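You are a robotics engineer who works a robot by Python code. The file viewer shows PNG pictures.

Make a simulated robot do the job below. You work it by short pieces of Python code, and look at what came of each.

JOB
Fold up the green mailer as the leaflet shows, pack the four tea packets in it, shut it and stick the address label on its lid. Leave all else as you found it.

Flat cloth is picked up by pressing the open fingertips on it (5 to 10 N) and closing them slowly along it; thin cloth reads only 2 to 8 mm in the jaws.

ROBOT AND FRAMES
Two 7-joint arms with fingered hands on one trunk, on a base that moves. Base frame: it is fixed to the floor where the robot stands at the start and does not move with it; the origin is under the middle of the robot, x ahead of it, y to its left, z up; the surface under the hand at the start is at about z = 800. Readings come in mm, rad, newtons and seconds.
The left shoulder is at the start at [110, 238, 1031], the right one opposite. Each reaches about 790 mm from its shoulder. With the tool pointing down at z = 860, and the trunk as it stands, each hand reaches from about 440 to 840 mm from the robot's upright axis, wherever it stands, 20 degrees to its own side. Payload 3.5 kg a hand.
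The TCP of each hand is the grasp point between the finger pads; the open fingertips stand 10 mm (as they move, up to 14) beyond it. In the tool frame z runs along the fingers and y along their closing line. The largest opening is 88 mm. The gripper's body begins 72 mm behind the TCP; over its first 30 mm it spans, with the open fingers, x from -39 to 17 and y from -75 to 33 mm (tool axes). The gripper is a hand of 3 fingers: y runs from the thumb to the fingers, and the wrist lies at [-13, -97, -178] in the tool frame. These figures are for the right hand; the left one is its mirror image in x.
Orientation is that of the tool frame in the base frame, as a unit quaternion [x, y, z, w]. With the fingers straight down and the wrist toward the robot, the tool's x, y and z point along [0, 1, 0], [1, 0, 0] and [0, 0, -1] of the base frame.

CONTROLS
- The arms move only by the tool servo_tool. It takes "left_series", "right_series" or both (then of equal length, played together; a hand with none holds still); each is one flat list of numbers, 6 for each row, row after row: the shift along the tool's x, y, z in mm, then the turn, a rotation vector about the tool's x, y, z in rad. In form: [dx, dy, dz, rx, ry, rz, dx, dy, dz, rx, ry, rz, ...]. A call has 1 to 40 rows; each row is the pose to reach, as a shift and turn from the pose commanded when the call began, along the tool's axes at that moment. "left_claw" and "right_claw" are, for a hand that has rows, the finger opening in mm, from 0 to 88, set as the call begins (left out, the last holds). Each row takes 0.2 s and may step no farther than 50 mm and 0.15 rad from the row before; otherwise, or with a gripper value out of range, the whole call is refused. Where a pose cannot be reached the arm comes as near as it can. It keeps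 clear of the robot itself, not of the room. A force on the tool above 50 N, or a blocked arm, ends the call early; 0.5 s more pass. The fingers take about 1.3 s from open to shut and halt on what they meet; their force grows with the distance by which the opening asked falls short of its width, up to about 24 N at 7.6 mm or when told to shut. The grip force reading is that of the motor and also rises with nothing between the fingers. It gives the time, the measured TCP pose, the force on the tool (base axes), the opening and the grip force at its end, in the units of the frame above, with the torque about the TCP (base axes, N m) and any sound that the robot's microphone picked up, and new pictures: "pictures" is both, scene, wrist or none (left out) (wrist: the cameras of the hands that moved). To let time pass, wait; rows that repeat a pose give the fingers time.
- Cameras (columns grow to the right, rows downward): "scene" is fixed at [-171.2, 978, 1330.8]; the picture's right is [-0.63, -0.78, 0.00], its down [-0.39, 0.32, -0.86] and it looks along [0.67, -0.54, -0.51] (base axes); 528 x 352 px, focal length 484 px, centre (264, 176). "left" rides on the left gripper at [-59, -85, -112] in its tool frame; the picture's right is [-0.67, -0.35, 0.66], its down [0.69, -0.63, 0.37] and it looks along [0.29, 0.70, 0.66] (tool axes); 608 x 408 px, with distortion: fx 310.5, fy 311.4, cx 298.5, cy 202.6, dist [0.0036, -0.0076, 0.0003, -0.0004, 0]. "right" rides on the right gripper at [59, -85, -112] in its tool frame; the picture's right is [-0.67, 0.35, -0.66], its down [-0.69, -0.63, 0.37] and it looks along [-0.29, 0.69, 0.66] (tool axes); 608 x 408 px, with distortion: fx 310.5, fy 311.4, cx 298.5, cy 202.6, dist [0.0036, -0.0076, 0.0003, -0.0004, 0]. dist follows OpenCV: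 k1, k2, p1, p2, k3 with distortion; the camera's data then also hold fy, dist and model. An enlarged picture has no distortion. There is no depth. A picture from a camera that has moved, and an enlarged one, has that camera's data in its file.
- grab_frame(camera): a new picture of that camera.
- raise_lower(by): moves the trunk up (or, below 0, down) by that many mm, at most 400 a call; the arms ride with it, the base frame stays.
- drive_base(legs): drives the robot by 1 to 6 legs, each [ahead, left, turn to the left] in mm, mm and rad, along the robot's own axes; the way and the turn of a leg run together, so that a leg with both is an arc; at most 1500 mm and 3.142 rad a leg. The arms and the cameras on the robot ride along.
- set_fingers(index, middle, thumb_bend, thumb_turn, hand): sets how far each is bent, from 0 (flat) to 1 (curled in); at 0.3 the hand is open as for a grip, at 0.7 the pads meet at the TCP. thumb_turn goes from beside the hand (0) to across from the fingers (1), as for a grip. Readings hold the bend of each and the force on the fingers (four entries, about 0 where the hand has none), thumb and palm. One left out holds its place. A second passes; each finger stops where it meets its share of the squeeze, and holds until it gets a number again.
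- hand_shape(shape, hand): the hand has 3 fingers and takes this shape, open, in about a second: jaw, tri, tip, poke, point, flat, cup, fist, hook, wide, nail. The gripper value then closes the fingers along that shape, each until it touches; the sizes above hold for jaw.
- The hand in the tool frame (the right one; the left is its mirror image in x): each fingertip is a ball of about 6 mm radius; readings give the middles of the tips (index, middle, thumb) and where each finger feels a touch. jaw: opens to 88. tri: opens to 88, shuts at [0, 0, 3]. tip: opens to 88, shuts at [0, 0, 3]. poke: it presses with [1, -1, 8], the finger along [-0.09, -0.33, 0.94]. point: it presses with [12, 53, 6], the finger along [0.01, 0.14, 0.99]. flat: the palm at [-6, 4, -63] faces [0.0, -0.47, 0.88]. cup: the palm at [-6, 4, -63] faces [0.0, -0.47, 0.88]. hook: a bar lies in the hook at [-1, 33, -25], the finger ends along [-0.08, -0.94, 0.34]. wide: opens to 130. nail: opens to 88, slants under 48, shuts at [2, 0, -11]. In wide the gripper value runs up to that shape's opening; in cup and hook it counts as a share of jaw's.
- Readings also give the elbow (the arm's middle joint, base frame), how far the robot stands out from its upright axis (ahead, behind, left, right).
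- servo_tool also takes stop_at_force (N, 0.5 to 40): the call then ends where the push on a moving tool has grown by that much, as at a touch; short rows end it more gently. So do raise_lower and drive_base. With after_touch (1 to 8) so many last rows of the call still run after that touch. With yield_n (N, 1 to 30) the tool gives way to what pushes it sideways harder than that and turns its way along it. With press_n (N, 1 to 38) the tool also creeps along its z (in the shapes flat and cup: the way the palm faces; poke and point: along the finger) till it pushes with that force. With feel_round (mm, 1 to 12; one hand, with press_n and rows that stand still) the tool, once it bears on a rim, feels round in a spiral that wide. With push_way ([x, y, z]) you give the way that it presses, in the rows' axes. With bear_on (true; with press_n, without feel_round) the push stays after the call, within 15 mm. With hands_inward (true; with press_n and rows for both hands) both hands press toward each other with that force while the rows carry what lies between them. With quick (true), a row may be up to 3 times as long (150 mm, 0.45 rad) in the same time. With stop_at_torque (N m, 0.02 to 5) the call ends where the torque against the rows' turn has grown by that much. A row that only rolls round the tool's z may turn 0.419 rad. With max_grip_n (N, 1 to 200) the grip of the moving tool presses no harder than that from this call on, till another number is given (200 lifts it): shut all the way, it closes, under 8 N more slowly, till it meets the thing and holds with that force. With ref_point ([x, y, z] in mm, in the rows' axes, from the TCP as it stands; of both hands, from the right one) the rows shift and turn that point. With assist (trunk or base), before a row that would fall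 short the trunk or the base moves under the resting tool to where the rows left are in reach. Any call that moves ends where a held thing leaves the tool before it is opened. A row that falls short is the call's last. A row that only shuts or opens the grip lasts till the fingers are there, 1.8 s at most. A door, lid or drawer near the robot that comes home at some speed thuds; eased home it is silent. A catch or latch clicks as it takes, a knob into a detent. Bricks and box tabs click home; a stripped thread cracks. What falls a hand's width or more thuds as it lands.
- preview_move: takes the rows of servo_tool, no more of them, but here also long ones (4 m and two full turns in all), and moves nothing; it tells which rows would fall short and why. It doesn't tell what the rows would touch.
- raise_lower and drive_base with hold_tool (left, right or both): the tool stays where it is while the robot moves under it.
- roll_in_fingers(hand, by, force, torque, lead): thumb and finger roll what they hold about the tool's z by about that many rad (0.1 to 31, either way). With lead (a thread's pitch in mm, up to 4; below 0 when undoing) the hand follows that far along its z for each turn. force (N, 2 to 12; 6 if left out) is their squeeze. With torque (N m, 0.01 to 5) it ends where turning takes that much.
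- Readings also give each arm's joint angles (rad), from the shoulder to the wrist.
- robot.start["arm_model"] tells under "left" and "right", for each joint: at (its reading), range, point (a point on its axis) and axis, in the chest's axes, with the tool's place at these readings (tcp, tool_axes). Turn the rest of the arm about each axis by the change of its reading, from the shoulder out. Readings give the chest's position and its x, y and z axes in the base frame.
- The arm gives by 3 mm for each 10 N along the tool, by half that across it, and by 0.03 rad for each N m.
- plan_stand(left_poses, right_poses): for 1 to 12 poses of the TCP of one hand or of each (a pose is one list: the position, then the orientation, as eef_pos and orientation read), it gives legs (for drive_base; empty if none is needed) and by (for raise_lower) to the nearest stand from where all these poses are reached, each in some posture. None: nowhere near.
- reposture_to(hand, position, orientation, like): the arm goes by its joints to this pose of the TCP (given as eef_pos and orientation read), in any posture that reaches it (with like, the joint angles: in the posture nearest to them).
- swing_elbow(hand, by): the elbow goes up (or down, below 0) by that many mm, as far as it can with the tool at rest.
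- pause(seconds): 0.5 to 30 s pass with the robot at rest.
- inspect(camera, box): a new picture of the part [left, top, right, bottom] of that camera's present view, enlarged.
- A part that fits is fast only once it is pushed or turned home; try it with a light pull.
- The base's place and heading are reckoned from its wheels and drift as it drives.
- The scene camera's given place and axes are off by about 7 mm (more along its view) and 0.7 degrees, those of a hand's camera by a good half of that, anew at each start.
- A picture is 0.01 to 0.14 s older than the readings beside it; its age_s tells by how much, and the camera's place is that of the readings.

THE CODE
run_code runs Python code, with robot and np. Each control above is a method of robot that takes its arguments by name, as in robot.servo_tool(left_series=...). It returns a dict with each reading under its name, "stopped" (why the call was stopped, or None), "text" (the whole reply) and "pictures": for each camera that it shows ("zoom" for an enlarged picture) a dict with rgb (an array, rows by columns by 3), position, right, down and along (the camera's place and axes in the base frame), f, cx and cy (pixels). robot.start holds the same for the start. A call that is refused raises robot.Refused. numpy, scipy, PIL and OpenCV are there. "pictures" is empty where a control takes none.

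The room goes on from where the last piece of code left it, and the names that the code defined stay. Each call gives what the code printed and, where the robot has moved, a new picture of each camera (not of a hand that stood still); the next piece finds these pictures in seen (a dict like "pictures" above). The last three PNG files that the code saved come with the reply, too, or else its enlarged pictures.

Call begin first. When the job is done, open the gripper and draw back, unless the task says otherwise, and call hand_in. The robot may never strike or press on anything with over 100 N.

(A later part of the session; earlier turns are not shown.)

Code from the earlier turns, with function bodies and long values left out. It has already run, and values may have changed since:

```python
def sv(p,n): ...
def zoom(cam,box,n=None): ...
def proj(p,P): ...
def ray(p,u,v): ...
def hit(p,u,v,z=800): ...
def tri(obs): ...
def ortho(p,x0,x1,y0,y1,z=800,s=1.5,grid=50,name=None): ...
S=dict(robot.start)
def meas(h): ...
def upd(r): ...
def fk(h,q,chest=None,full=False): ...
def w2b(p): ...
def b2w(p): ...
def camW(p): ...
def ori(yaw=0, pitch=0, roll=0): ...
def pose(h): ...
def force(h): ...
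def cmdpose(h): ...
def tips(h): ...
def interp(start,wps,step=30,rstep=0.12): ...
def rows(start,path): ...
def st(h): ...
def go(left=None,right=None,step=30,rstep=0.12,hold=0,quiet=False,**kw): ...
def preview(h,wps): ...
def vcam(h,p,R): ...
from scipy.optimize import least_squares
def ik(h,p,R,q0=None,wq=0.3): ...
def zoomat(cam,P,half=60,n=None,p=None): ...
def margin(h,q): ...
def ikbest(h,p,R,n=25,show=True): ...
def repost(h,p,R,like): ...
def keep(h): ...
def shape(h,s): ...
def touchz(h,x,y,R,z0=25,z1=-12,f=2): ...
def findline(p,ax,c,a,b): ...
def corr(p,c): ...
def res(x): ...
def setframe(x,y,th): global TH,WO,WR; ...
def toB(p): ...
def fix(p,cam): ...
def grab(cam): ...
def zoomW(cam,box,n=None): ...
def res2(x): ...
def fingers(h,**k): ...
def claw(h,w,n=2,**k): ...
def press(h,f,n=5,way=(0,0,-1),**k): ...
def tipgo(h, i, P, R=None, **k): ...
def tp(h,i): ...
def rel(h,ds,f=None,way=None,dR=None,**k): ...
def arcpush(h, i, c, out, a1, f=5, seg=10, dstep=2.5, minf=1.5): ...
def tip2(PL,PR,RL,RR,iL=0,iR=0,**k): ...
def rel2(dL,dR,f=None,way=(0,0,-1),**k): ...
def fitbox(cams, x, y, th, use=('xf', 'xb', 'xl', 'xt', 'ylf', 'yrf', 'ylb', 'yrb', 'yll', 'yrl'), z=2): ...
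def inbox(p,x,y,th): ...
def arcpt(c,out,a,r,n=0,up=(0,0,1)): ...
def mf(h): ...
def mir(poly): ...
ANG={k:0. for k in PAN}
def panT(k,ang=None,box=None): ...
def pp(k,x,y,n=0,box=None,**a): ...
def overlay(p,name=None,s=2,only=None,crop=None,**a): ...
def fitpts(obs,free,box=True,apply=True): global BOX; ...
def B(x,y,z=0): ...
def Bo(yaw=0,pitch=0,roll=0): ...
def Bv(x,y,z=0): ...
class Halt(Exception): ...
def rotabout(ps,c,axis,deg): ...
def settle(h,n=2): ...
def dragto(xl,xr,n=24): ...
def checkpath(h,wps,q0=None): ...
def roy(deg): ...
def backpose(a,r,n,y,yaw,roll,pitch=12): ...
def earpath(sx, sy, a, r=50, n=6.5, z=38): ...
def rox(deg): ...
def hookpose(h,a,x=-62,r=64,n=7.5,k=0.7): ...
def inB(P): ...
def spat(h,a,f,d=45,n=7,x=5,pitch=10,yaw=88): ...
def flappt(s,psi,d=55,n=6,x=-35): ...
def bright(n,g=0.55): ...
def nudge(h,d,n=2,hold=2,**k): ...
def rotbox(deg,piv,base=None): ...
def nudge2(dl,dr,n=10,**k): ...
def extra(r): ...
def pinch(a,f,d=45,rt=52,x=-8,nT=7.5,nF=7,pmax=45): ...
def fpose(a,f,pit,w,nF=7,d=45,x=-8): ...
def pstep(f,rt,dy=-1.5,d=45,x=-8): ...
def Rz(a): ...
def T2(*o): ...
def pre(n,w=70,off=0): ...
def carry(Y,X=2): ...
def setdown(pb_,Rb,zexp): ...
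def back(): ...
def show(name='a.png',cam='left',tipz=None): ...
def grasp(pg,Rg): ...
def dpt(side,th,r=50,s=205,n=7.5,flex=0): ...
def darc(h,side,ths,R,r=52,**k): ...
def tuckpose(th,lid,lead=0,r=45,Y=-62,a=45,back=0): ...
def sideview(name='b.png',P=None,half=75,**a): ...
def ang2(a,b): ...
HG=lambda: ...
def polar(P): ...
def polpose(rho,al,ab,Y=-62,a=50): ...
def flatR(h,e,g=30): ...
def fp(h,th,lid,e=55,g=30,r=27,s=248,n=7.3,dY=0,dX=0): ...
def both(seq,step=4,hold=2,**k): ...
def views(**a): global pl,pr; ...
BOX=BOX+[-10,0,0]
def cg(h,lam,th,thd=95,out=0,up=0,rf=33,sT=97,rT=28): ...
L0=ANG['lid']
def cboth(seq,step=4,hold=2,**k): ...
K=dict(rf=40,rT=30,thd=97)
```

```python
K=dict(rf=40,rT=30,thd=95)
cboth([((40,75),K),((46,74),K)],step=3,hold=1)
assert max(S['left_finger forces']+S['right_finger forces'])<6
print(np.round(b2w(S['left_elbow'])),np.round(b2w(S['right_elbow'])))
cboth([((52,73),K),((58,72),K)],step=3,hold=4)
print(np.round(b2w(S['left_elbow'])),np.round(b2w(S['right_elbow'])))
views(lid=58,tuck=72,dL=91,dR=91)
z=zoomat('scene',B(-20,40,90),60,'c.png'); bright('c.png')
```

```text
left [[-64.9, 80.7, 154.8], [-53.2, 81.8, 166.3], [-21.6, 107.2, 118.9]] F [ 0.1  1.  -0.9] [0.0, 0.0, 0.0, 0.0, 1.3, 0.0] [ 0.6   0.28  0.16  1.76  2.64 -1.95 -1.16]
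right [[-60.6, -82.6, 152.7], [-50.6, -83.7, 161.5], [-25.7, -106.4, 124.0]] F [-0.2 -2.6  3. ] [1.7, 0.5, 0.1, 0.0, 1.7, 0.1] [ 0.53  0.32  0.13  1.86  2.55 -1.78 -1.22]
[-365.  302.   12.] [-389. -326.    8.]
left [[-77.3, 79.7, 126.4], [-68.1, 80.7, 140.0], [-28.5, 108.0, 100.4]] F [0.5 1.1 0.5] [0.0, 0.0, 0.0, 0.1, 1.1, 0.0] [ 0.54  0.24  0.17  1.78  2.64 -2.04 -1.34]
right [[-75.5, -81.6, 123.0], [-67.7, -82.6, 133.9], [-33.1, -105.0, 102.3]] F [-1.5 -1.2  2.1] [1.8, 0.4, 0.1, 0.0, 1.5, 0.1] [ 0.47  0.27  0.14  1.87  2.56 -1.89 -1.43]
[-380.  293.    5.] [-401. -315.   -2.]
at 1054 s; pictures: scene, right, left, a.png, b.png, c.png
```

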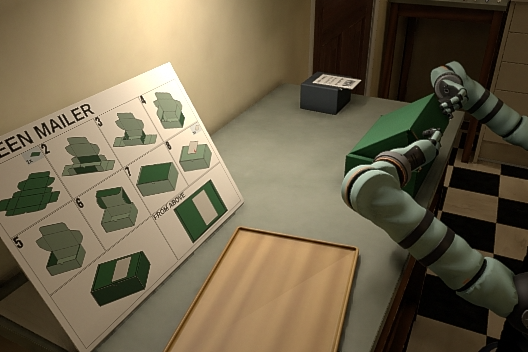

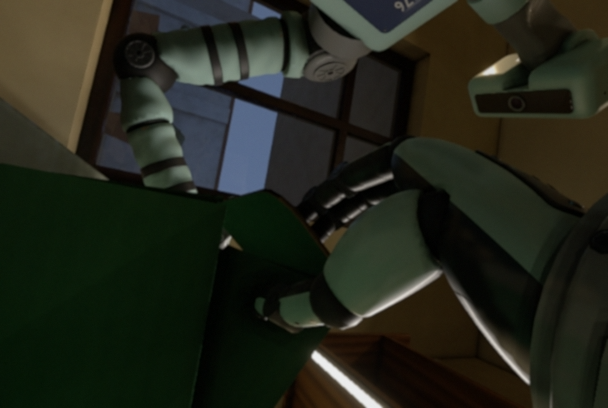

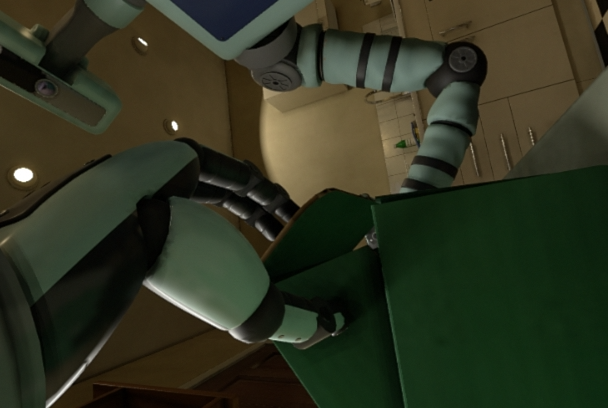

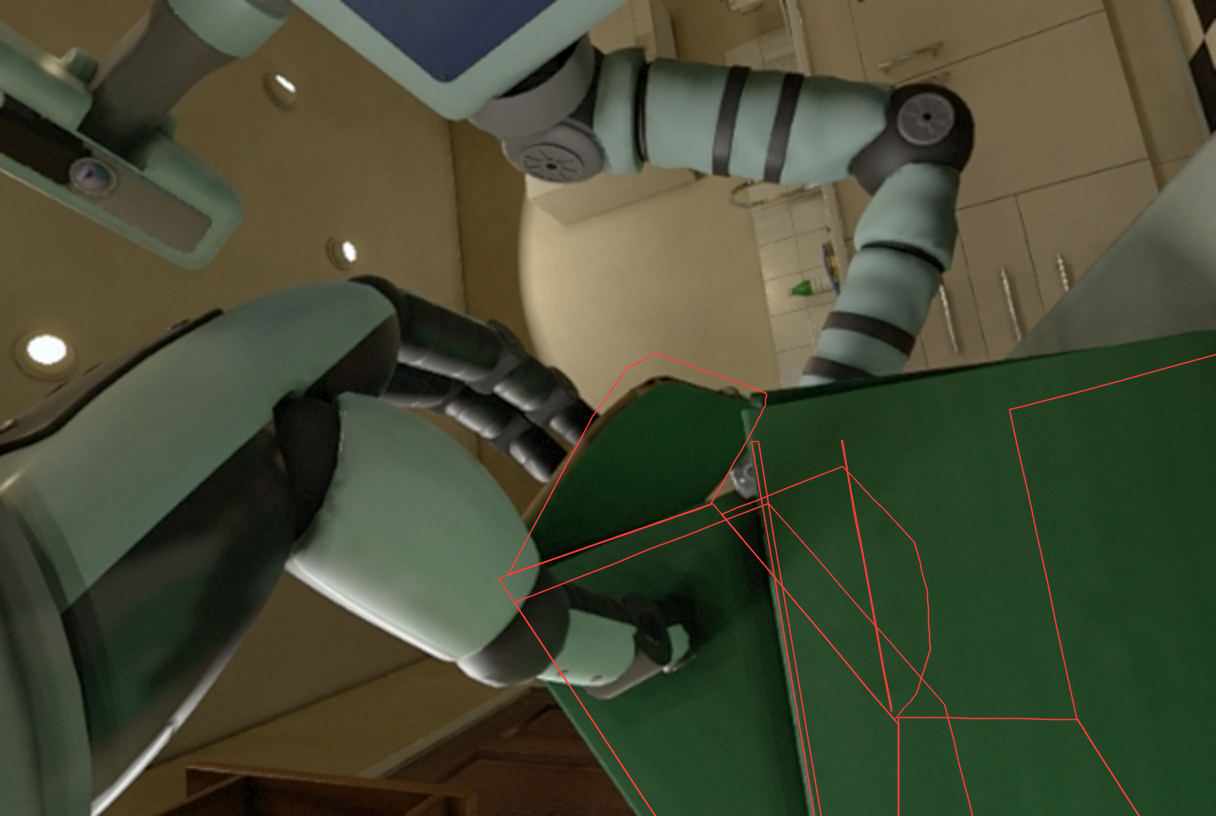

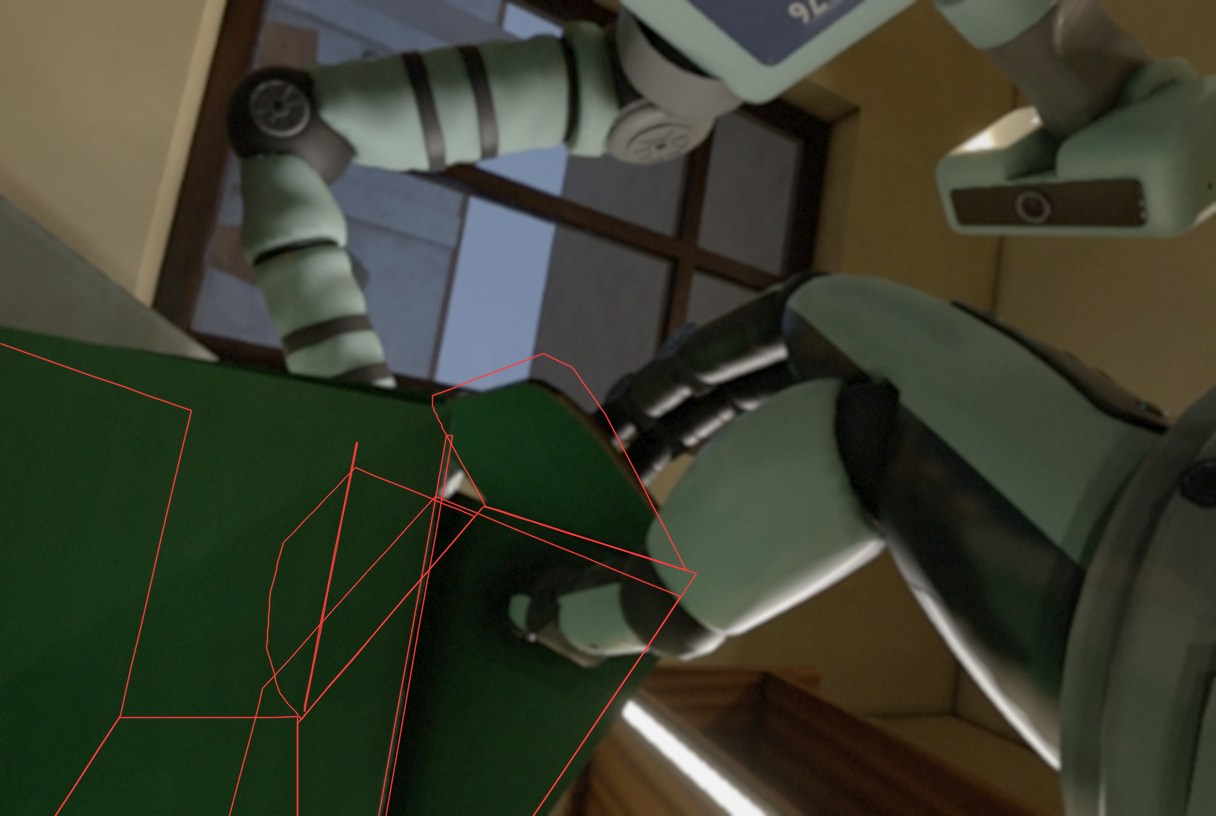

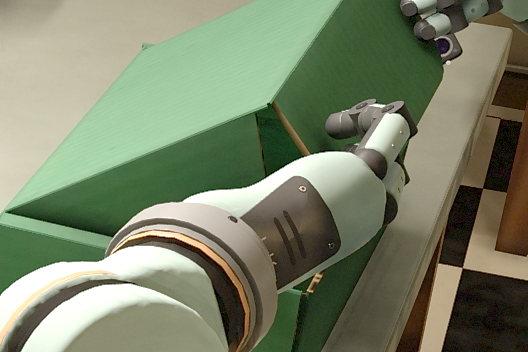

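```python
K=dict(rf=40,rT=30,thd=95,out=7)
cboth([((57,71),K),((50,67),K),((42,62),dict(up=3,**K))],step=3,hold=1)
K['out']=12
cboth([((38,60),dict(up=8,**K))],step=4,hold=1)
K['out']=70
cboth([((38,60),dict(up=10,**K))],step=12,hold=1)
go(left=(B(-45,215,165),Bo(-70,10,0)),right=(B(-45,-215,165),Bo(70,10,0)),step=25,rstep=0.1)
ANG.update(lid=38,dL=88,dR=88,tuck=64)
pl=grab('left'); overlay(pl,'a.png'); pr=grab('right'); overlay(pr,'b.png');
```

```text
left [[-62.0, 85.2, 173.9], [-49.5, 86.4, 184.6], [-22.0, 113.4, 135.6]] F [0.2 0.7 0.6] [0.0, 0.0, 0.1, 0.0, 0.0, 0.0] [ 0.62  0.31  0.16  1.77  2.64 -1.89 -1.08]
right [[-56.4, -87.8, 169.4], [-46.1, -90.1, 178.8], [-23.9, -111.0, 139.6]] F [0.2 0.1 0.2] [0.7, 0.0, 0.1, 0.0, 0.3, 0.0] [ 0.56  0.35  0.14  1.87  2.57 -1.74 -1.15]
left [[-56.2, 92.4, 188.0], [-43.0, 93.5, 197.8], [-19.0, 120.6, 147.1]] F [ 0.4  1.  -0.2] [0.0, 0.1, 0.0, 0.0, 0.0, 0.0] [ 0.64  0.35  0.16  1.77  2.65 -1.85 -1.01]
right [[-53.8, -91.6, 188.2], [-42.9, -91.7, 196.1], [-17.9, -118.1, 148.4]] F [-0.2 -0.3 -0.5] [0.0, 0.1, 0.0, 0.1, 0.1, 0.0] [ 0.58  0.39  0.14  1.86  2.58 -1.7  -1.08]
left [[-58.5, 150.2, 190.4], [-45.2, 151.3, 200.1], [-21.6, 178.3, 149.2]] F [-1.2 -0.6  0.2] [0.1, 0.1, 0.0, 0.1, 0.1, 0.0] [ 0.62  0.48  0.22  1.7   2.83 -1.92 -1.01]
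right [[-56.8, -151.4, 190.7], [-46.1, -152.0, 200.1], [-20.9, -177.8, 150.9]] F [ 0.1  0.6 -0.6] [0.1, 0.0, 0.0, 0.0, 0.0, 0.1] [ 0.53  0.51  0.22  1.82  2.77 -1.78 -1.08]
left p [-127.   209.2  165.3] z [ 0.06 -0.16 -0.99] y [ 0.3  -0.94  0.17] F [ 0.1 -0.5 -0.6] w 48.2 ff [0.0, 0.0, 0.0, 0.1, 0.0, 0.0] jaw q [0.74, 1.1, -0.06, 2.03, 2.26, -1.68, 0.09]
right p [-145.2 -218.2  165.5] z [ 0.06  0.16 -0.99] y [0.38 0.91 0.17] F [ 1.  -0.2  0.3] w 46.7 ff [0.0, 0.0, 0.0, 0.1, 0.1, 0.0] jaw q [0.68, 1.22, -0.07, 2.13, 2.21, -1.51, 0.11]
at 1063 s; pictures: scene, right, left, a.png, b.png
```

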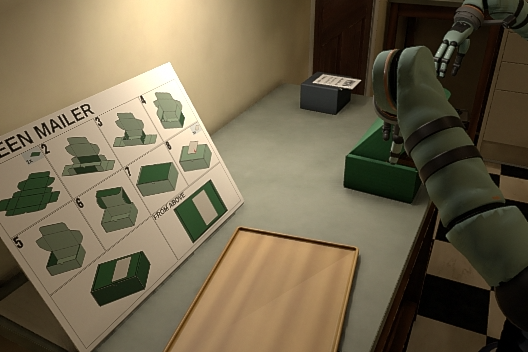

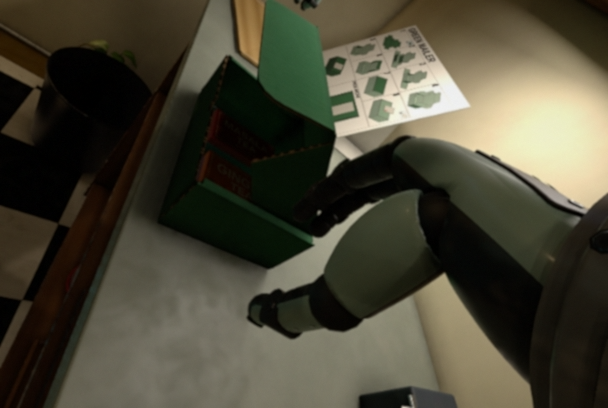

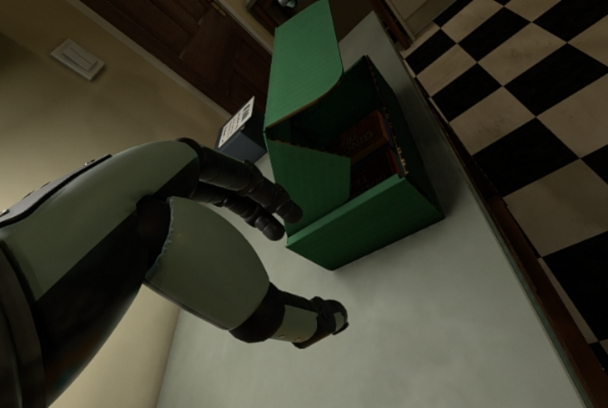

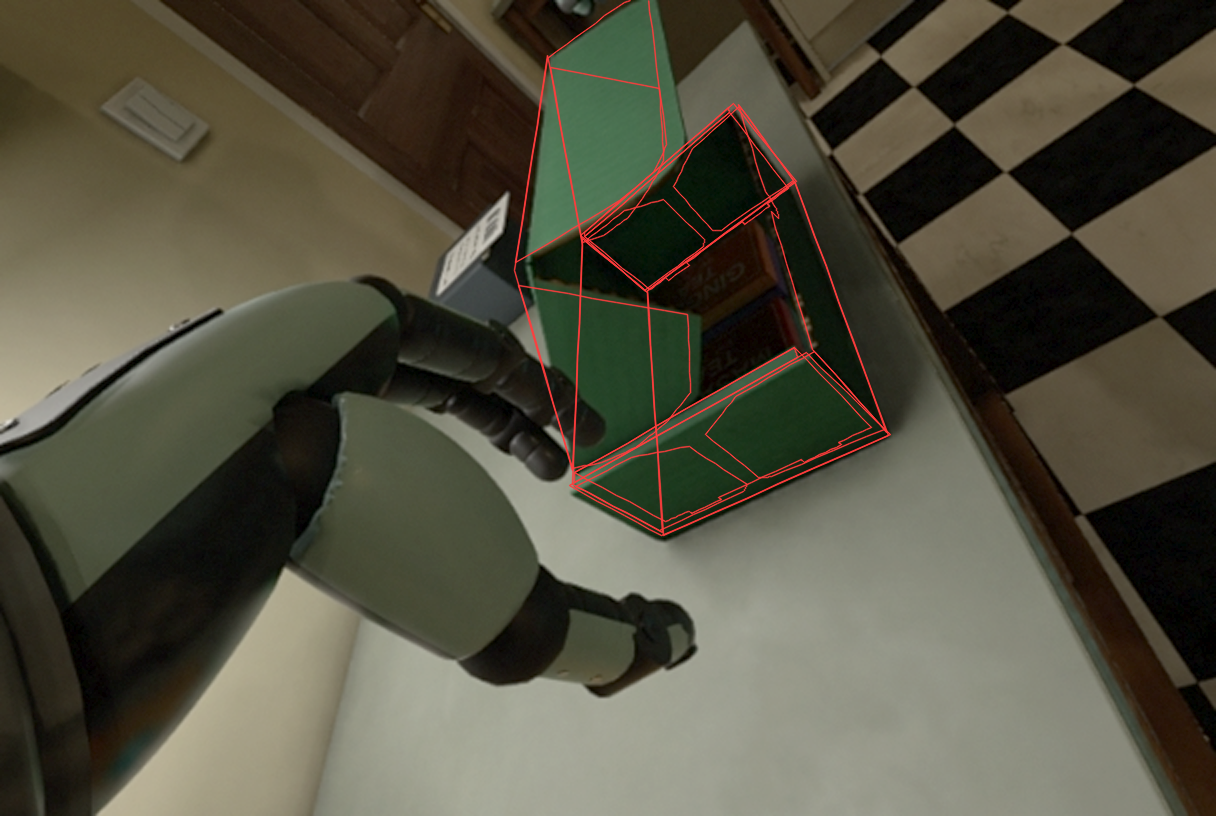

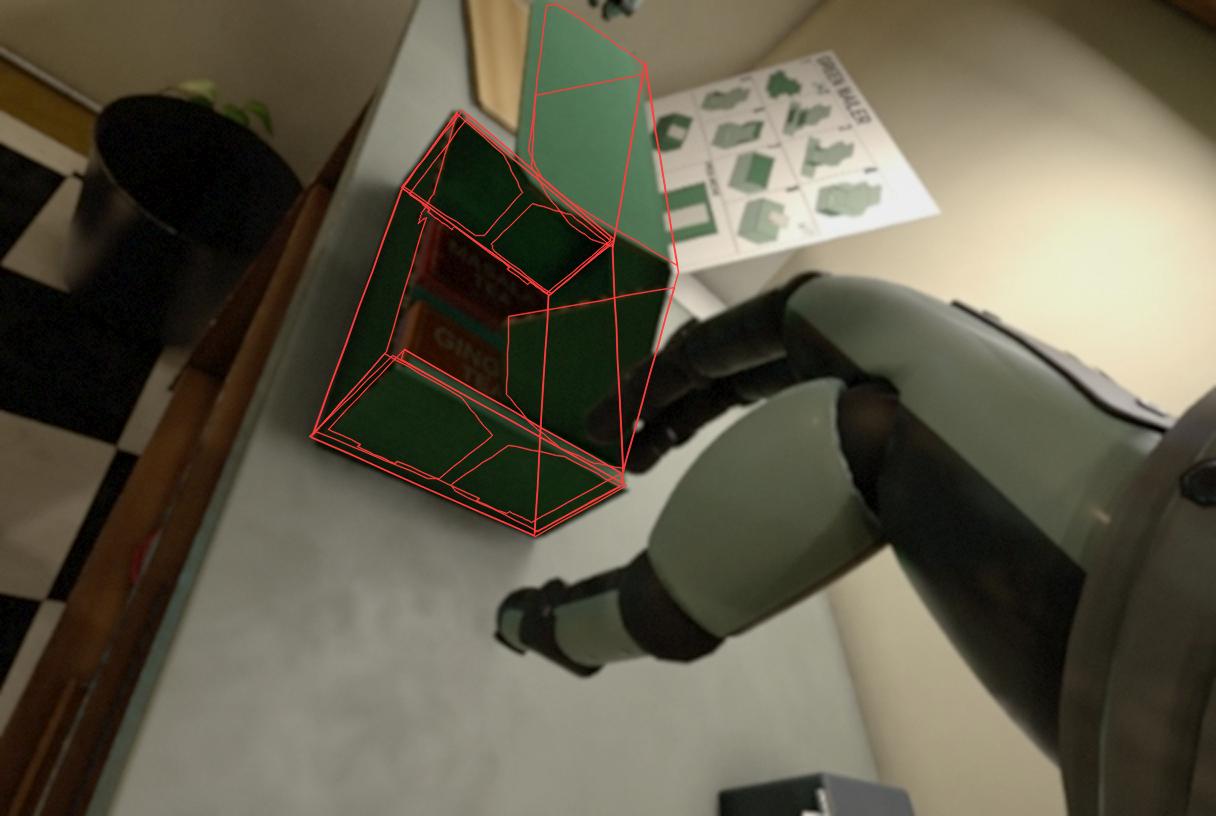

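```python
fitpts([(pl,2,'base',-69,112,889,436),(pl,2,'base',69,112,663,541),(pl,2,'lid',275.2,101.5,528,262),(pl,2,'dL',247,165.5,700,315),(pl,2,'tuck',275.2,-97,548,60),
 (pr,2,'base',-69,-112,313,441),(pr,2,'base',69,-112,535,539),(pr,2,'lid',275.2,-101.5,672,268),(pr,2,'lid',275.2,101.5,645,63)],['lid'])
def edgefit():
    obs=[(pl,668,50),(pl,686,140),(pr,529,30),(pr,516,140)]
    def f(v):
        o=[]
        for p,u,w in obs:
            a,b=proj(p,pp('tuck',275.2+v[1],-70,tuck=v[0])),proj(p,pp('tuck',275.2+v[1],70,tuck=v[0])); d=(b-a)/np.linalg.norm(b-a); q=np.array([u/2-.25,w/2-.25])-a; o.append(d[0]*q[1]-d[1]*q[0])
        return o+[(v[1]-67)*0.5]
    s=least_squares(f,[66,67]); print(s.x,np.round(s.fun,1))
edgefit()
def tg(lam,th,r=35,Y=5,out=0,up=0):
    an={'lid':lam,'tuck':th}; Rl_,_=panT('lid',{**ANG,**an}); s_,Y_,n_=Rl_.T
    y=-0.44*s_-0.898*n_; z=-0.898*s_+0.44*n_; R=np.c_[np.cross(y,z),y,z]
    T=pp('tuck',275.2+r,Y,-7.3-out,**an)-up*n_
    return T-R@np.array([0,-24,3.]),R
path=[(B(-90,-120,210),Bo(35,10,0)),tg(39,66,out=25,up=10),tg(39,66),tg(54,92),tg(61.5,103),tg(70,99)]
checkpath('right',path)
for p,R in path[1:]: print([np.round(inB(p+R@np.array(o))).tolist() for o in ([5,24,3],[0,-24,3],[-13,-97,-178],[59,-85,-112])])
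Rs=Bo(-86,0,-9)
checkpath('left',[(B(60,190,150),Bo(-80,0,-5)),(B(95,100,110),Rs),(B(90,20,100),Rs),(B(80,20,48),Rs)])
```

```text
fit [-91.524, -6.242, -0.027, 39.417] res [0.4, -1.5, 0.6, -2.7, -1.8, 2.7, -1.9, -0.2, 1.6, -0.7, 0.5, -0.9, 0.4, -2.2, -0.3, 2.4, -3.6, -1.7]
[67.71706933 67.8622947 ] [-0.2 -0.7 -0.   0.7  0.4]
[-185. -124.  210.] e 6.0 m 0.02 [ 1.03  0.57 -0.09  2.49  2.28 -2.84  1.91]
[-115.   -1.  216.] e 0.0 m 0.02 [ 1.62  0.53 -0.9   2.1   2.   -2.84  2.79]
[-117.   -1.  185.] e 0.0 m 0.02 [ 1.53  0.5  -0.92  2.12  1.9  -2.84  2.78]
[-134.   -0.  143.] e 1.8 m 0.02 [ 1.61  0.54 -1.3   2.27  1.57 -2.76  2.98]
[-136.   -0.  124.] e 6.3 m 0.02 [ 1.48  0.5  -1.36  2.29  1.35 -2.84  2.98]
[-145.    0.  107.] e 0.0 m 0.02 [ 1.18  0.39 -1.32  2.26  0.82 -2.84  2.67]
[[1.0, 10.0, 218.0], [-46.0, 5.0, 208.0], [-155.0, -8.0, 369.0], [-130.0, 64.0, 307.0]]
[[-1.0, 10.0, 187.0], [-48.0, 5.0, 177.0], [-157.0, -8.0, 339.0], [-132.0, 64.0, 277.0]]
[[-20.0, 10.0, 151.0], [-63.0, 5.0, 129.0], [-210.0, -8.0, 257.0], [-169.0, 64.0, 204.0]]
[[-24.0, 10.0, 135.0], [-63.0, 5.0, 108.0], [-226.0, -8.0, 215.0], [-179.0, 64.0, 168.0]]
[[-34.0, 10.0, 121.0], [-69.0, 5.0, 88.0], [-246.0, -8.0, 171.0], [-192.0, 64.0, 131.0]]
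[-26. 182. 150.] e 0.0 m 0.53 [ 1.2   0.85 -0.4   1.41  2.33 -2.03 -0.02]
[  6.  91. 110.] e 0.0 m 0.65 [ 1.35  0.55 -0.49  1.07  2.21 -2.02 -0.16]
[ -1.  11. 100.] e 0.0 m 0.78 [ 1.4   0.4  -0.54  1.03  2.08 -1.9  -0.14]
[-11.  12.  48.] e 0.0 m 0.78 [ 1.29  0.38 -0.55  1.07  1.99 -1.83 -0.21]
at 1063 s; pictures: none, as the robot has not moved
```

```python
ANG.update(tuck=67.5)
def tg(lam,th,r=35,Y=-10,out=0,up=0,a=38,w=36):
    an={'lid':lam,'tuck':th}; Rl_,_=panT('lid',{**ANG,**an}); s_,Y_,n_=Rl_.T; a=np.radians(a)
    y=-0.44*s_-0.898*n_; z=np.cos(a)*(-0.898*s_+0.44*n_)+np.sin(a)*Y_; R=np.c_[np.cross(y,z),y,z]
    T=pp('tuck',275.2+r,Y,-7.3-out,**an)-up*n_
    return T-R@np.array([0,-(w/2+6),3.]),R
for a in (30,45):
    path=[(B(-60,-150,220),Bo(40,15,15)),tg(39,67,out=25,up=10,a=a),tg(39,67,a=a),tg(54,92,a=a),tg(61.5,103,a=a),tg(70,99,a=a),tg(90,88,a=a)]
    checkpath('right',path)
    for p,R in path[1:]: print([np.round(inB(p+R@np.array(o))).tolist() for o in ([5,24,3],[-9,24,3],[0,-24,3],[-13,-97,-178],[59,-85,-112])])
```

```text
[-156. -155.  220.] e 0.0 m 0.19 [ 0.84  1.23 -0.13  2.32  1.9  -1.36  0.91]
[-116.  -17.  214.] e 0.0 m 0.18 [ 1.25  0.7  -0.62  2.33  1.34 -2.03  2.25]
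[-117.  -17.  184.] e 0.0 m 0.17 [ 1.16  0.69 -0.66  2.35  1.22 -1.97  2.21]
[-134.  -17.  142.] e 0.0 m 0.04 [ 1.01  0.72 -0.9   2.47  0.63 -1.8   2.17]
[-137.  -17.  123.] e 0.0 m 0.05 [ 0.97  0.75 -1.04  2.47  0.32 -1.69  2.17]
[-145.  -16.  107.] e 0.0 m 0.07 [ 0.92  0.76 -1.19  2.44 -0.01 -1.63  2.2 ]
[-156.  -16.   64.] e 0.0 m 0.30 [ 0.9   0.74 -1.5   2.22 -0.66 -1.62  2.44]
[[-0.0, -6.0, 219.0], [1.0, -18.0, 213.0], [-47.0, -10.0, 207.0], [-149.0, -112.0, 339.0], [-133.0, -16.0, 320.0]]
[[-2.0, -6.0, 189.0], [-0.0, -18.0, 182.0], [-48.0, -10.0, 177.0], [-151.0, -112.0, 308.0], [-135.0, -16.0, 290.0]]
[[-21.0, -6.0, 153.0], [-18.0, -18.0, 147.0], [-63.0, -10.0, 129.0], [-196.0, -112.0, 230.0], [-176.0, -16.0, 217.0]]
[[-25.0, -6.0, 137.0], [-21.0, -18.0, 131.0], [-63.0, -10.0, 108.0], [-208.0, -112.0, 190.0], [-187.0, -16.0, 179.0]]
[[-36.0, -6.0, 123.0], [-31.0, -18.0, 118.0], [-69.0, -10.0, 88.0], [-225.0, -112.0, 148.0], [-202.0, -16.0, 141.0]]
[[-53.0, -6.0, 85.0], [-47.0, -18.0, 82.0], [-73.0, -10.0, 41.0], [-240.0, -112.0, 44.0], [-215.0, -16.0, 45.0]]
[-156. -155.  220.] e 0.0 m 0.19 [ 0.84  1.23 -0.13  2.32  1.9  -1.36  0.91]
[-116.  -18.  214.] e 0.0 m 0.15 [ 0.98  0.61 -0.43  2.37  1.14 -1.76  2.02]
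[-117.  -18.  184.] e 0.0 m 0.14 [ 0.89  0.6  -0.46  2.37  1.03 -1.67  1.96]
[-134.  -17.  142.] e 0.0 m 0.07 [ 0.66  0.63 -0.63  2.45  0.47 -1.31  1.78]
[-136.  -17.  123.] e 0.0 m 0.09 [ 0.57  0.64 -0.69  2.42  0.17 -1.09  1.72]
[-145.  -17.  106.] e 0.0 m 0.13 [ 0.45  0.63 -0.74  2.38 -0.16 -0.87  1.69]
[-155.  -17.   63.] e 0.0 m 0.36 [ 0.46  0.72 -1.01  2.16 -1.21 -0.78  2.41]
[[-1.0, -6.0, 220.0], [2.0, -16.0, 211.0], [-47.0, -10.0, 207.0], [-143.0, -147.0, 308.0], [-132.0, -50.0, 315.0]]
[[-2.0, -6.0, 190.0], [0.0, -16.0, 180.0], [-48.0, -10.0, 177.0], [-144.0, -147.0, 278.0], [-133.0, -50.0, 284.0]]
[[-22.0, -6.0, 154.0], [-17.0, -16.0, 145.0], [-63.0, -10.0, 129.0], [-182.0, -147.0, 202.0], [-173.0, -50.0, 211.0]]
[[-26.0, -6.0, 138.0], [-20.0, -16.0, 130.0], [-63.0, -10.0, 108.0], [-191.0, -147.0, 164.0], [-183.0, -50.0, 174.0]]
[[-36.0, -6.0, 124.0], [-30.0, -16.0, 117.0], [-69.0, -10.0, 88.0], [-203.0, -147.0, 125.0], [-198.0, -50.0, 137.0]]
[[-54.0, -6.0, 85.0], [-45.0, -16.0, 81.0], [-73.0, -10.0, 41.0], [-212.0, -147.0, 30.0], [-210.0, -50.0, 42.0]]
at 1063 s; pictures: none, as the robot has not moved
```

```python
r=upd(robot.drive_base(legs=[[-25,0,0]],hold_tool='both')); extra(r)
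wp=[(B(60,190,150),Bo(-80,0,-5)),(B(98,100,115),Rs),(B(95,5,105),Rs),(B(92,5,48),Rs)]
checkpath('left',wp)
go(left=wp,left_claw=64,step=20,hold=1)
go(left=(B(76,5,48),Rs),step=2,stop_at_force=0.8)
print(np.round(inB(tips('left')),1).tolist())
pr=grab('right'); overlay(pr,'b.png'); z=zoomat('scene',B(40,20,90),70,'a.png'); bright('a.png')
```

```text
[-26. 182. 150.] e 0.0 m 0.55 [ 1.27  0.8  -0.41  1.26  2.31 -2.06 -0.08]
[  9.  91. 115.] e 0.0 m 0.67 [ 1.46  0.49 -0.49  0.81  2.19 -2.04 -0.28]
[  4.  -4. 105.] e 0.0 m 0.67 [ 1.54  0.31 -0.54  0.7   2.06 -1.88 -0.3 ]
[ 1. -4. 48.] e 0.0 m 0.65 [ 1.46  0.28 -0.56  0.69  1.98 -1.78 -0.42]
left p [ 2.3 -3.5 49.3] z [-0.15 -0.   -0.99] y [ 0.05 -1.   -0.  ] F [1. 0. 0.] w 63.8 ff [0.1, 0.0, 0.0, 0.1, 0.0, 0.0] jaw q [1.45, 0.31, -0.6, 0.73, 2.02, -1.76, -0.39]
STOPPED: stopped in row 9 (left hand): the force on the tool changed by as much as was asked; the commanded pose now lies on the row's line, as far along as the tool got
left p [-12.9  -2.3  48.9] z [-0.16 -0.   -0.99] y [ 0.05 -1.   -0.  ] F [-0.2 -0.9  0.5] w 63.8 ff [0.0, 0.0, 0.0, 0.0, 0.0, 0.0] jaw q [1.4, 0.35, -0.61, 0.88, 2.01, -1.76, -0.31]
[[75.3, -32.5, 45.1], [91.0, -31.0, 44.7], [75.4, 45.2, 45.8]]
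at 1072 s; pictures: scene, left, b.png, a.png
```

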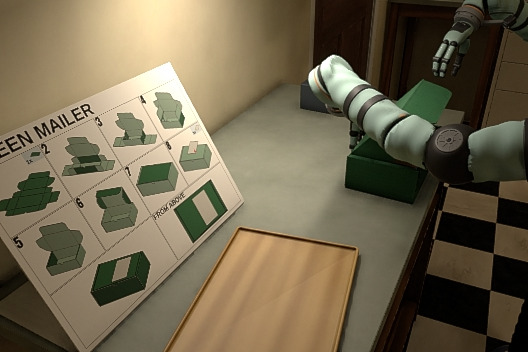

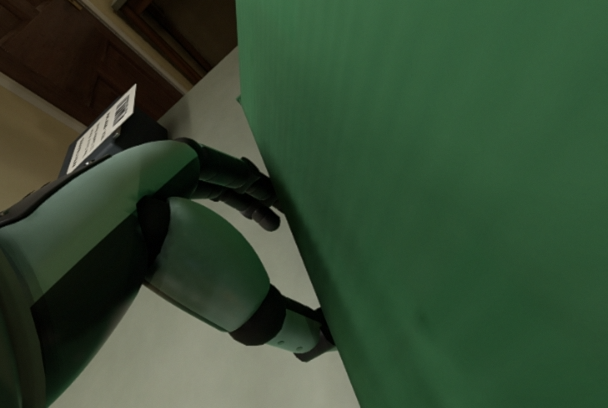

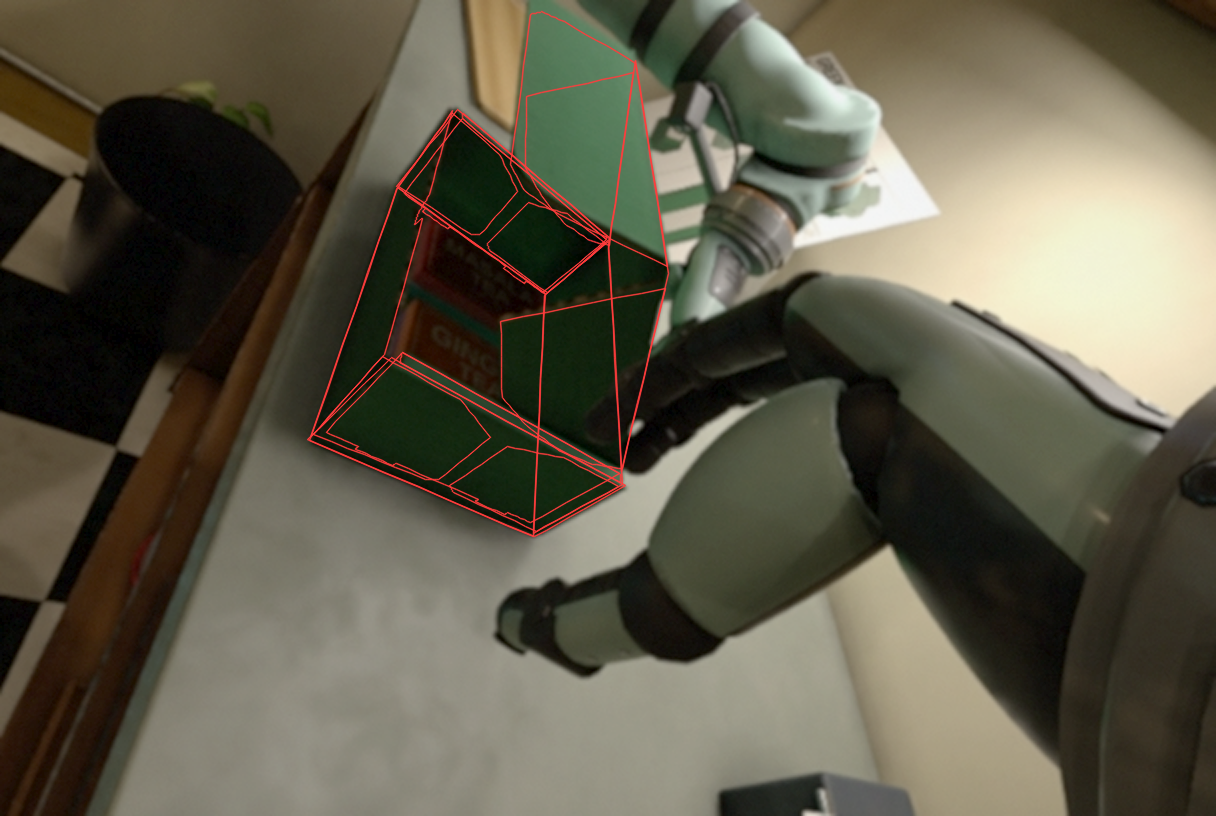

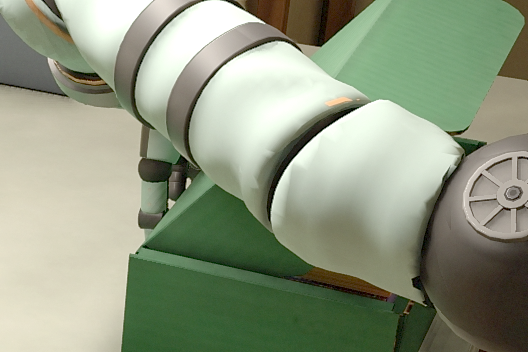

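```python
BOX=BOX+[-1.5,0,0]
wp=[(B(-60,-150,225),Bo(40,15,15)),tg(39.5,67,out=30,up=10),tg(39.5,67,out=6)]
go(right=wp,right_claw=36,step=20,rstep=0.1,hold=2)
def tstep(seq,step=3,hold=2,**k):
    go(right=[tg(*a,**k) for a in seq],step=step,rstep=0.06,hold=hold,quiet=True)
    print(seq[-1],np.round(inB(tips('right')),1).tolist(),'F',np.round(force('right'),1),S['right_finger forces'],'| L',np.round(force('left'),1),np.round(S['right_joint angles'],2))
tstep([(39.5,67),(44,74),(48,81)])
tstep([(51,86),(54,92)])
pr=grab('right'); overlay(pr,'a.png',only=['lid','tuck','front','tL','tR'],lid=54,tuck=92)
z=zoomat('scene',B(-50,50,90),60,'b.png'); bright('b.png')
```

```text
right p [-120.8  -17.   189.3] z [ 0.19  0.61 -0.77] y [ 0.98 -0.03  0.22] F [-0.4 -0.3  0.4] w 35.2 ff [0.1, 0.0, 0.1, 0.0, 0.0, 0.0] jaw q [1.16, 0.81, -0.69, 2.32, 1.08, -1.62, 2.13]
(48, 81) [[-16.0, -7.3, 169.1], [-13.5, -17.5, 160.8], [-60.6, -11.5, 149.0]] F [-1.7 -0.4  2.4] [0.1, 0.0, 0.1, 0.0, 2.7, 0.1] | L [-0.  -0.1  0.3] [ 1.01  0.78 -0.74  2.39  0.76 -1.54  2.08]
(54, 92) [[-21.8, -6.5, 154.2], [-18.3, -16.6, 146.2], [-64.6, -11.2, 130.2]] F [-3.2 -0.2  2.8] [0.0, 0.0, 0.1, 0.0, 3.6, 0.0] | L [0.6 0.6 0.3] [ 0.92  0.77 -0.81  2.41  0.51 -1.46  2.03]
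at 1080 s; pictures: scene, right, a.png, b.png
```

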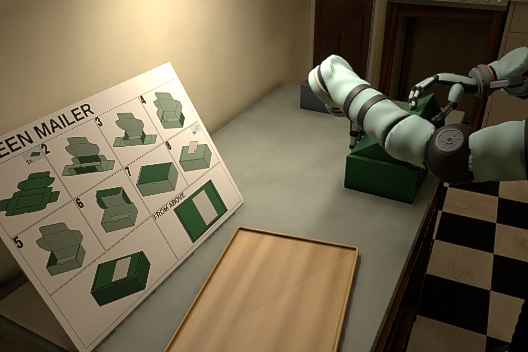

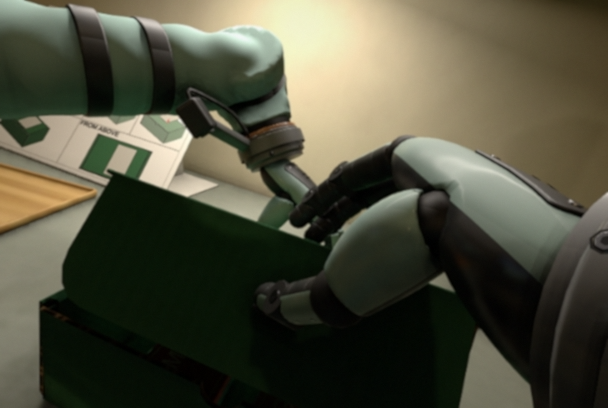

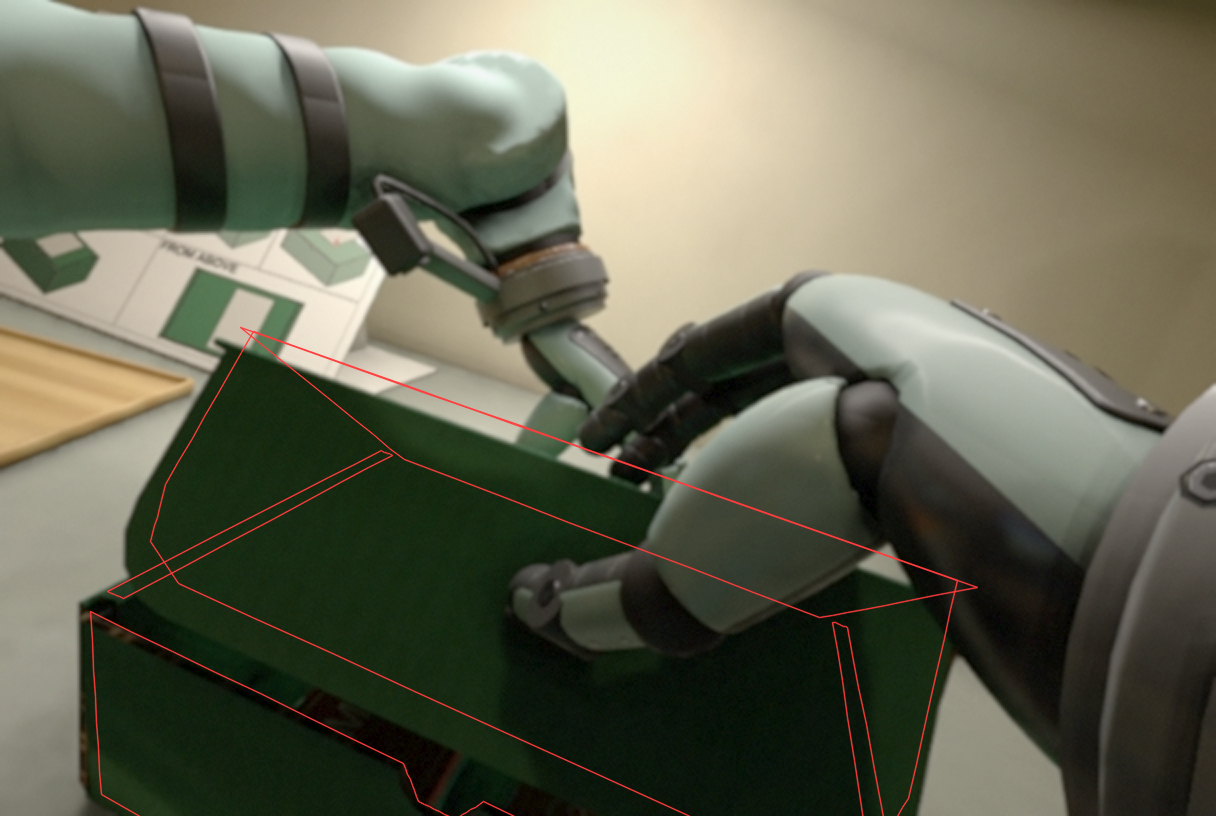

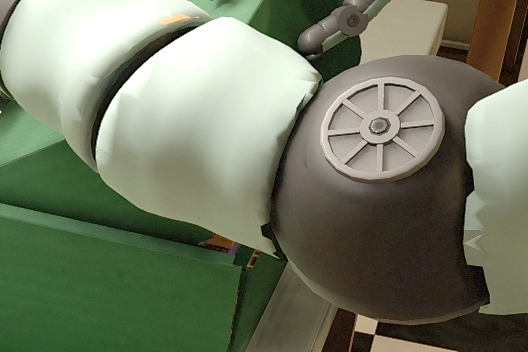

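```python
def fittuck(p,pts,edges,x0=(57,90)):
    def f(v):
        an={'lid':v[0],'tuck':v[1]}; o=[]
        for k,x,y,u,w in pts: o+=list(proj(p,pp(k,x,y,-1,**an))-[u/2-.25,w/2-.25])
        for u,w in edges:
            a,b=proj(p,pp('tuck',342.5,0,-1,**an)),proj(p,pp('tuck',342.5,70,-1,**an)); d=(b-a)/np.linalg.norm(b-a); q=np.array([u/2-.25,w/2-.25])-a; o.append(d[0]*q[1]-d[1]*q[0])
        return o
    s=least_squares(f,x0); print(np.round(s.x,1),np.round(s.fun,1),'tip',np.round(inB(pp('tuck',342.5,0,lid=s.x[0],tuck=s.x[1])),1)); return s.x
fittuck(pr,[('lid',275.2,101.5,217,341),('tuck',336,91,126,568)],[(200,635),(460,750)])
fitpts([(pr,2,'front',-142,110,80,606),(pr,2,'base',-69,112,80,787),(pr,2,'front',-142,11,400,768)],['front'],box=False,apply=False)
print(S['right_touch'])
```

```text
[57.  87.9] [ 6.1  1.7  1.  -0.7 -0.7  2.8] tip [-80.3   0.   93.7]
fit [86.355] res [2.3, 4.0, 7.9, 2.3, -0.3, -0.2]
[None, None, [-4.8, -27.4, 8.7]]
at 1080 s; pictures: none, as the robot has not moved
```

```python
tstep([(54.5,96),(55,100)])
tstep([(55.5,104)])
pr=grab('right'); overlay(pr,'a.png',only=['lid','tuck','front','tL','tR'],lid=57,tuck=101)
z=zoomat('right',B(-68,85,80),70,'b.png'); bright('b.png')
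```

```text
(55, 100) [[-19.6, -5.7, 150.7], [-16.1, -15.9, 142.7], [-62.3, -9.3, 125.5]] F [-3.5 -0.4  2.4] [0.0, 0.1, 0.0, 0.0, 4.1, 0.0] | L [ 1.8 -0.1  0.4] [ 0.91  0.76 -0.82  2.4   0.48 -1.44  2.02]
(55.5, 104) [[-17.5, -7.4, 146.3], [-13.9, -17.6, 138.4], [-59.9, -11.0, 120.7]] F [-3.6  2.1  3. ] [0.0, 0.1, 0.0, 0.1, 4.4, 0.1] | L [ 1.  -1.  -0.1] [ 0.89  0.77 -0.82  2.39  0.44 -1.4   2.01]
at 1083 s; pictures: scene, right, a.png, b.png
```

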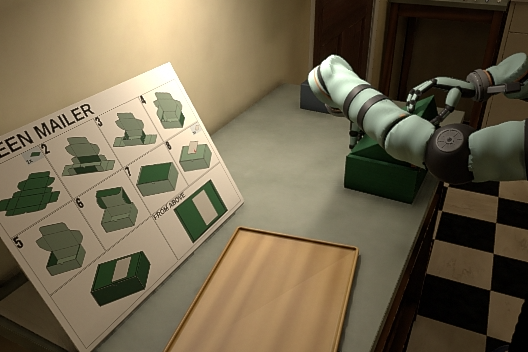

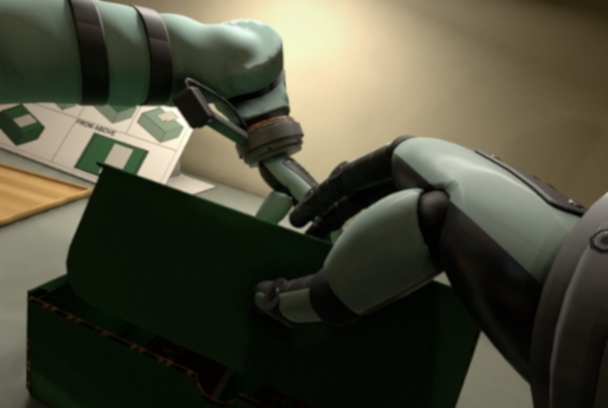

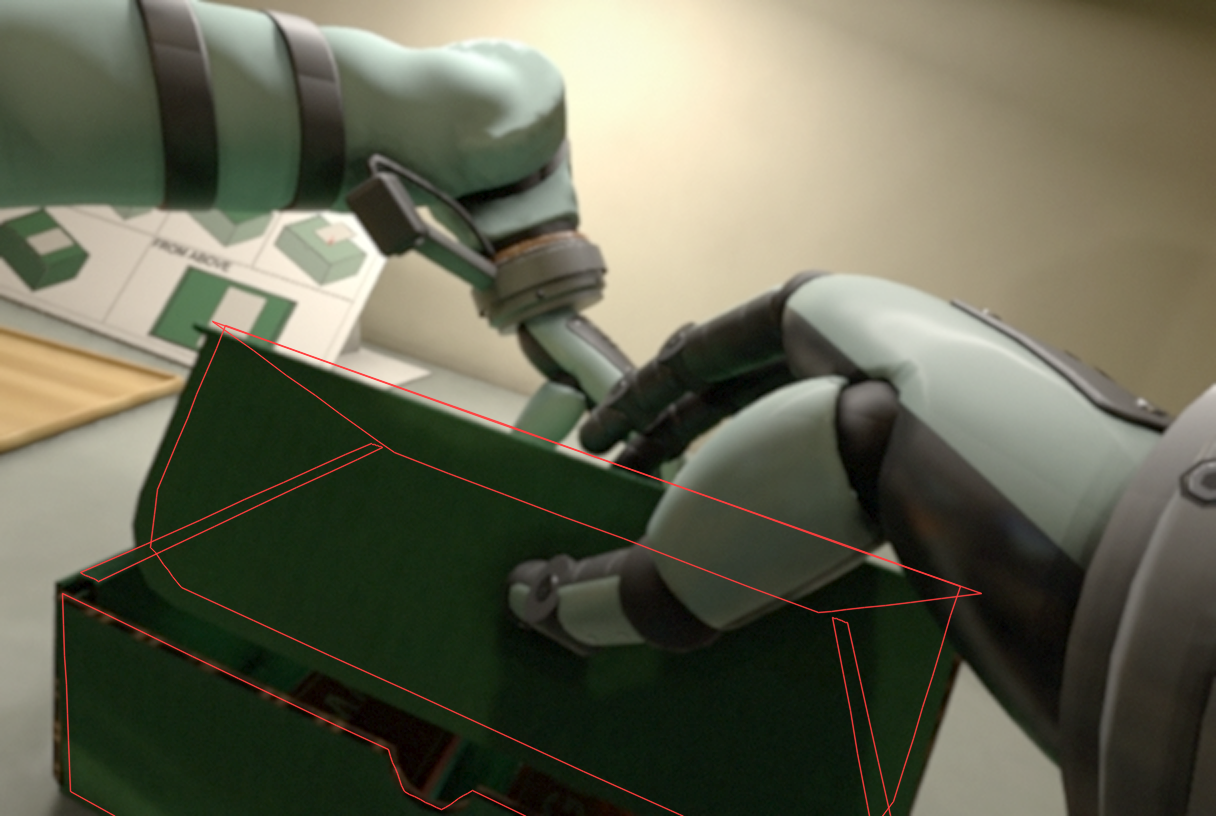

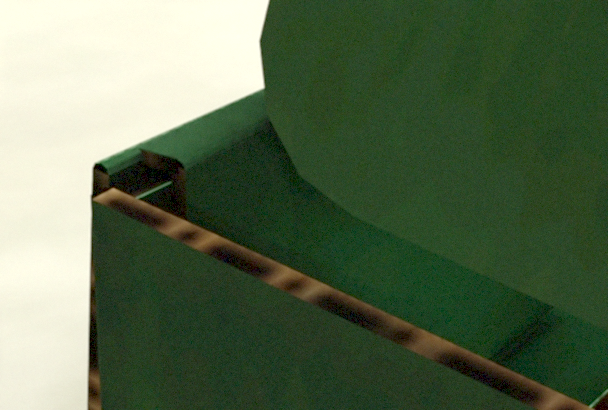

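```python
fittuck(pr,[('lid',275.2,101.5,195,327)],[(200,618),(460,735)],(57,100))
print('wall top',np.round(inB(hit(pr,100,329,74)),1),np.round(inB(hit(pr,150,352,74)),1))
tstep([(58,104),(60.5,104)])
if abs(force('right')[2])<7: tstep([(63,103.5),(66,102.5)])
pr=grab('right'); overlay(pr,'a.png',only=['lid','tuck','front','tL','tR'],lid=67,tuck=100)
z=zoomat('right',B(-68,60,80),90,'b.png'); bright('b.png')
```

```text
[ 59.1 102. ] [ 4.7  2.8 -0.8  0.8] tip [-66.2  -0.   80.7]
wall top [-71.9  65.2  74. ] [-71.4  35.8  74. ]
(60.5, 104) [[-25.6, -6.1, 139.2], [-21.3, -16.3, 131.5], [-64.6, -10.2, 110.0]] F [-2.2  0.2  2.9] [0.0, 0.0, 0.0, 0.0, 3.1, 0.0] | L [2.9 1.2 0.3] [ 0.83  0.76 -0.87  2.39  0.24 -1.33  1.99]
(66, 102.5) [[-29.0, -5.5, 131.1], [-23.9, -15.7, 124.0], [-64.9, -9.8, 97.4]] F [-4.1 -1.3  2.5] [0.1, 0.1, 0.0, 0.0, 3.8, 0.1] | L [2.5 0.6 0.5] [ 0.77  0.75 -0.92  2.38  0.03 -1.25  1.98]
at 1086 s; pictures: scene, right, a.png, b.png
```

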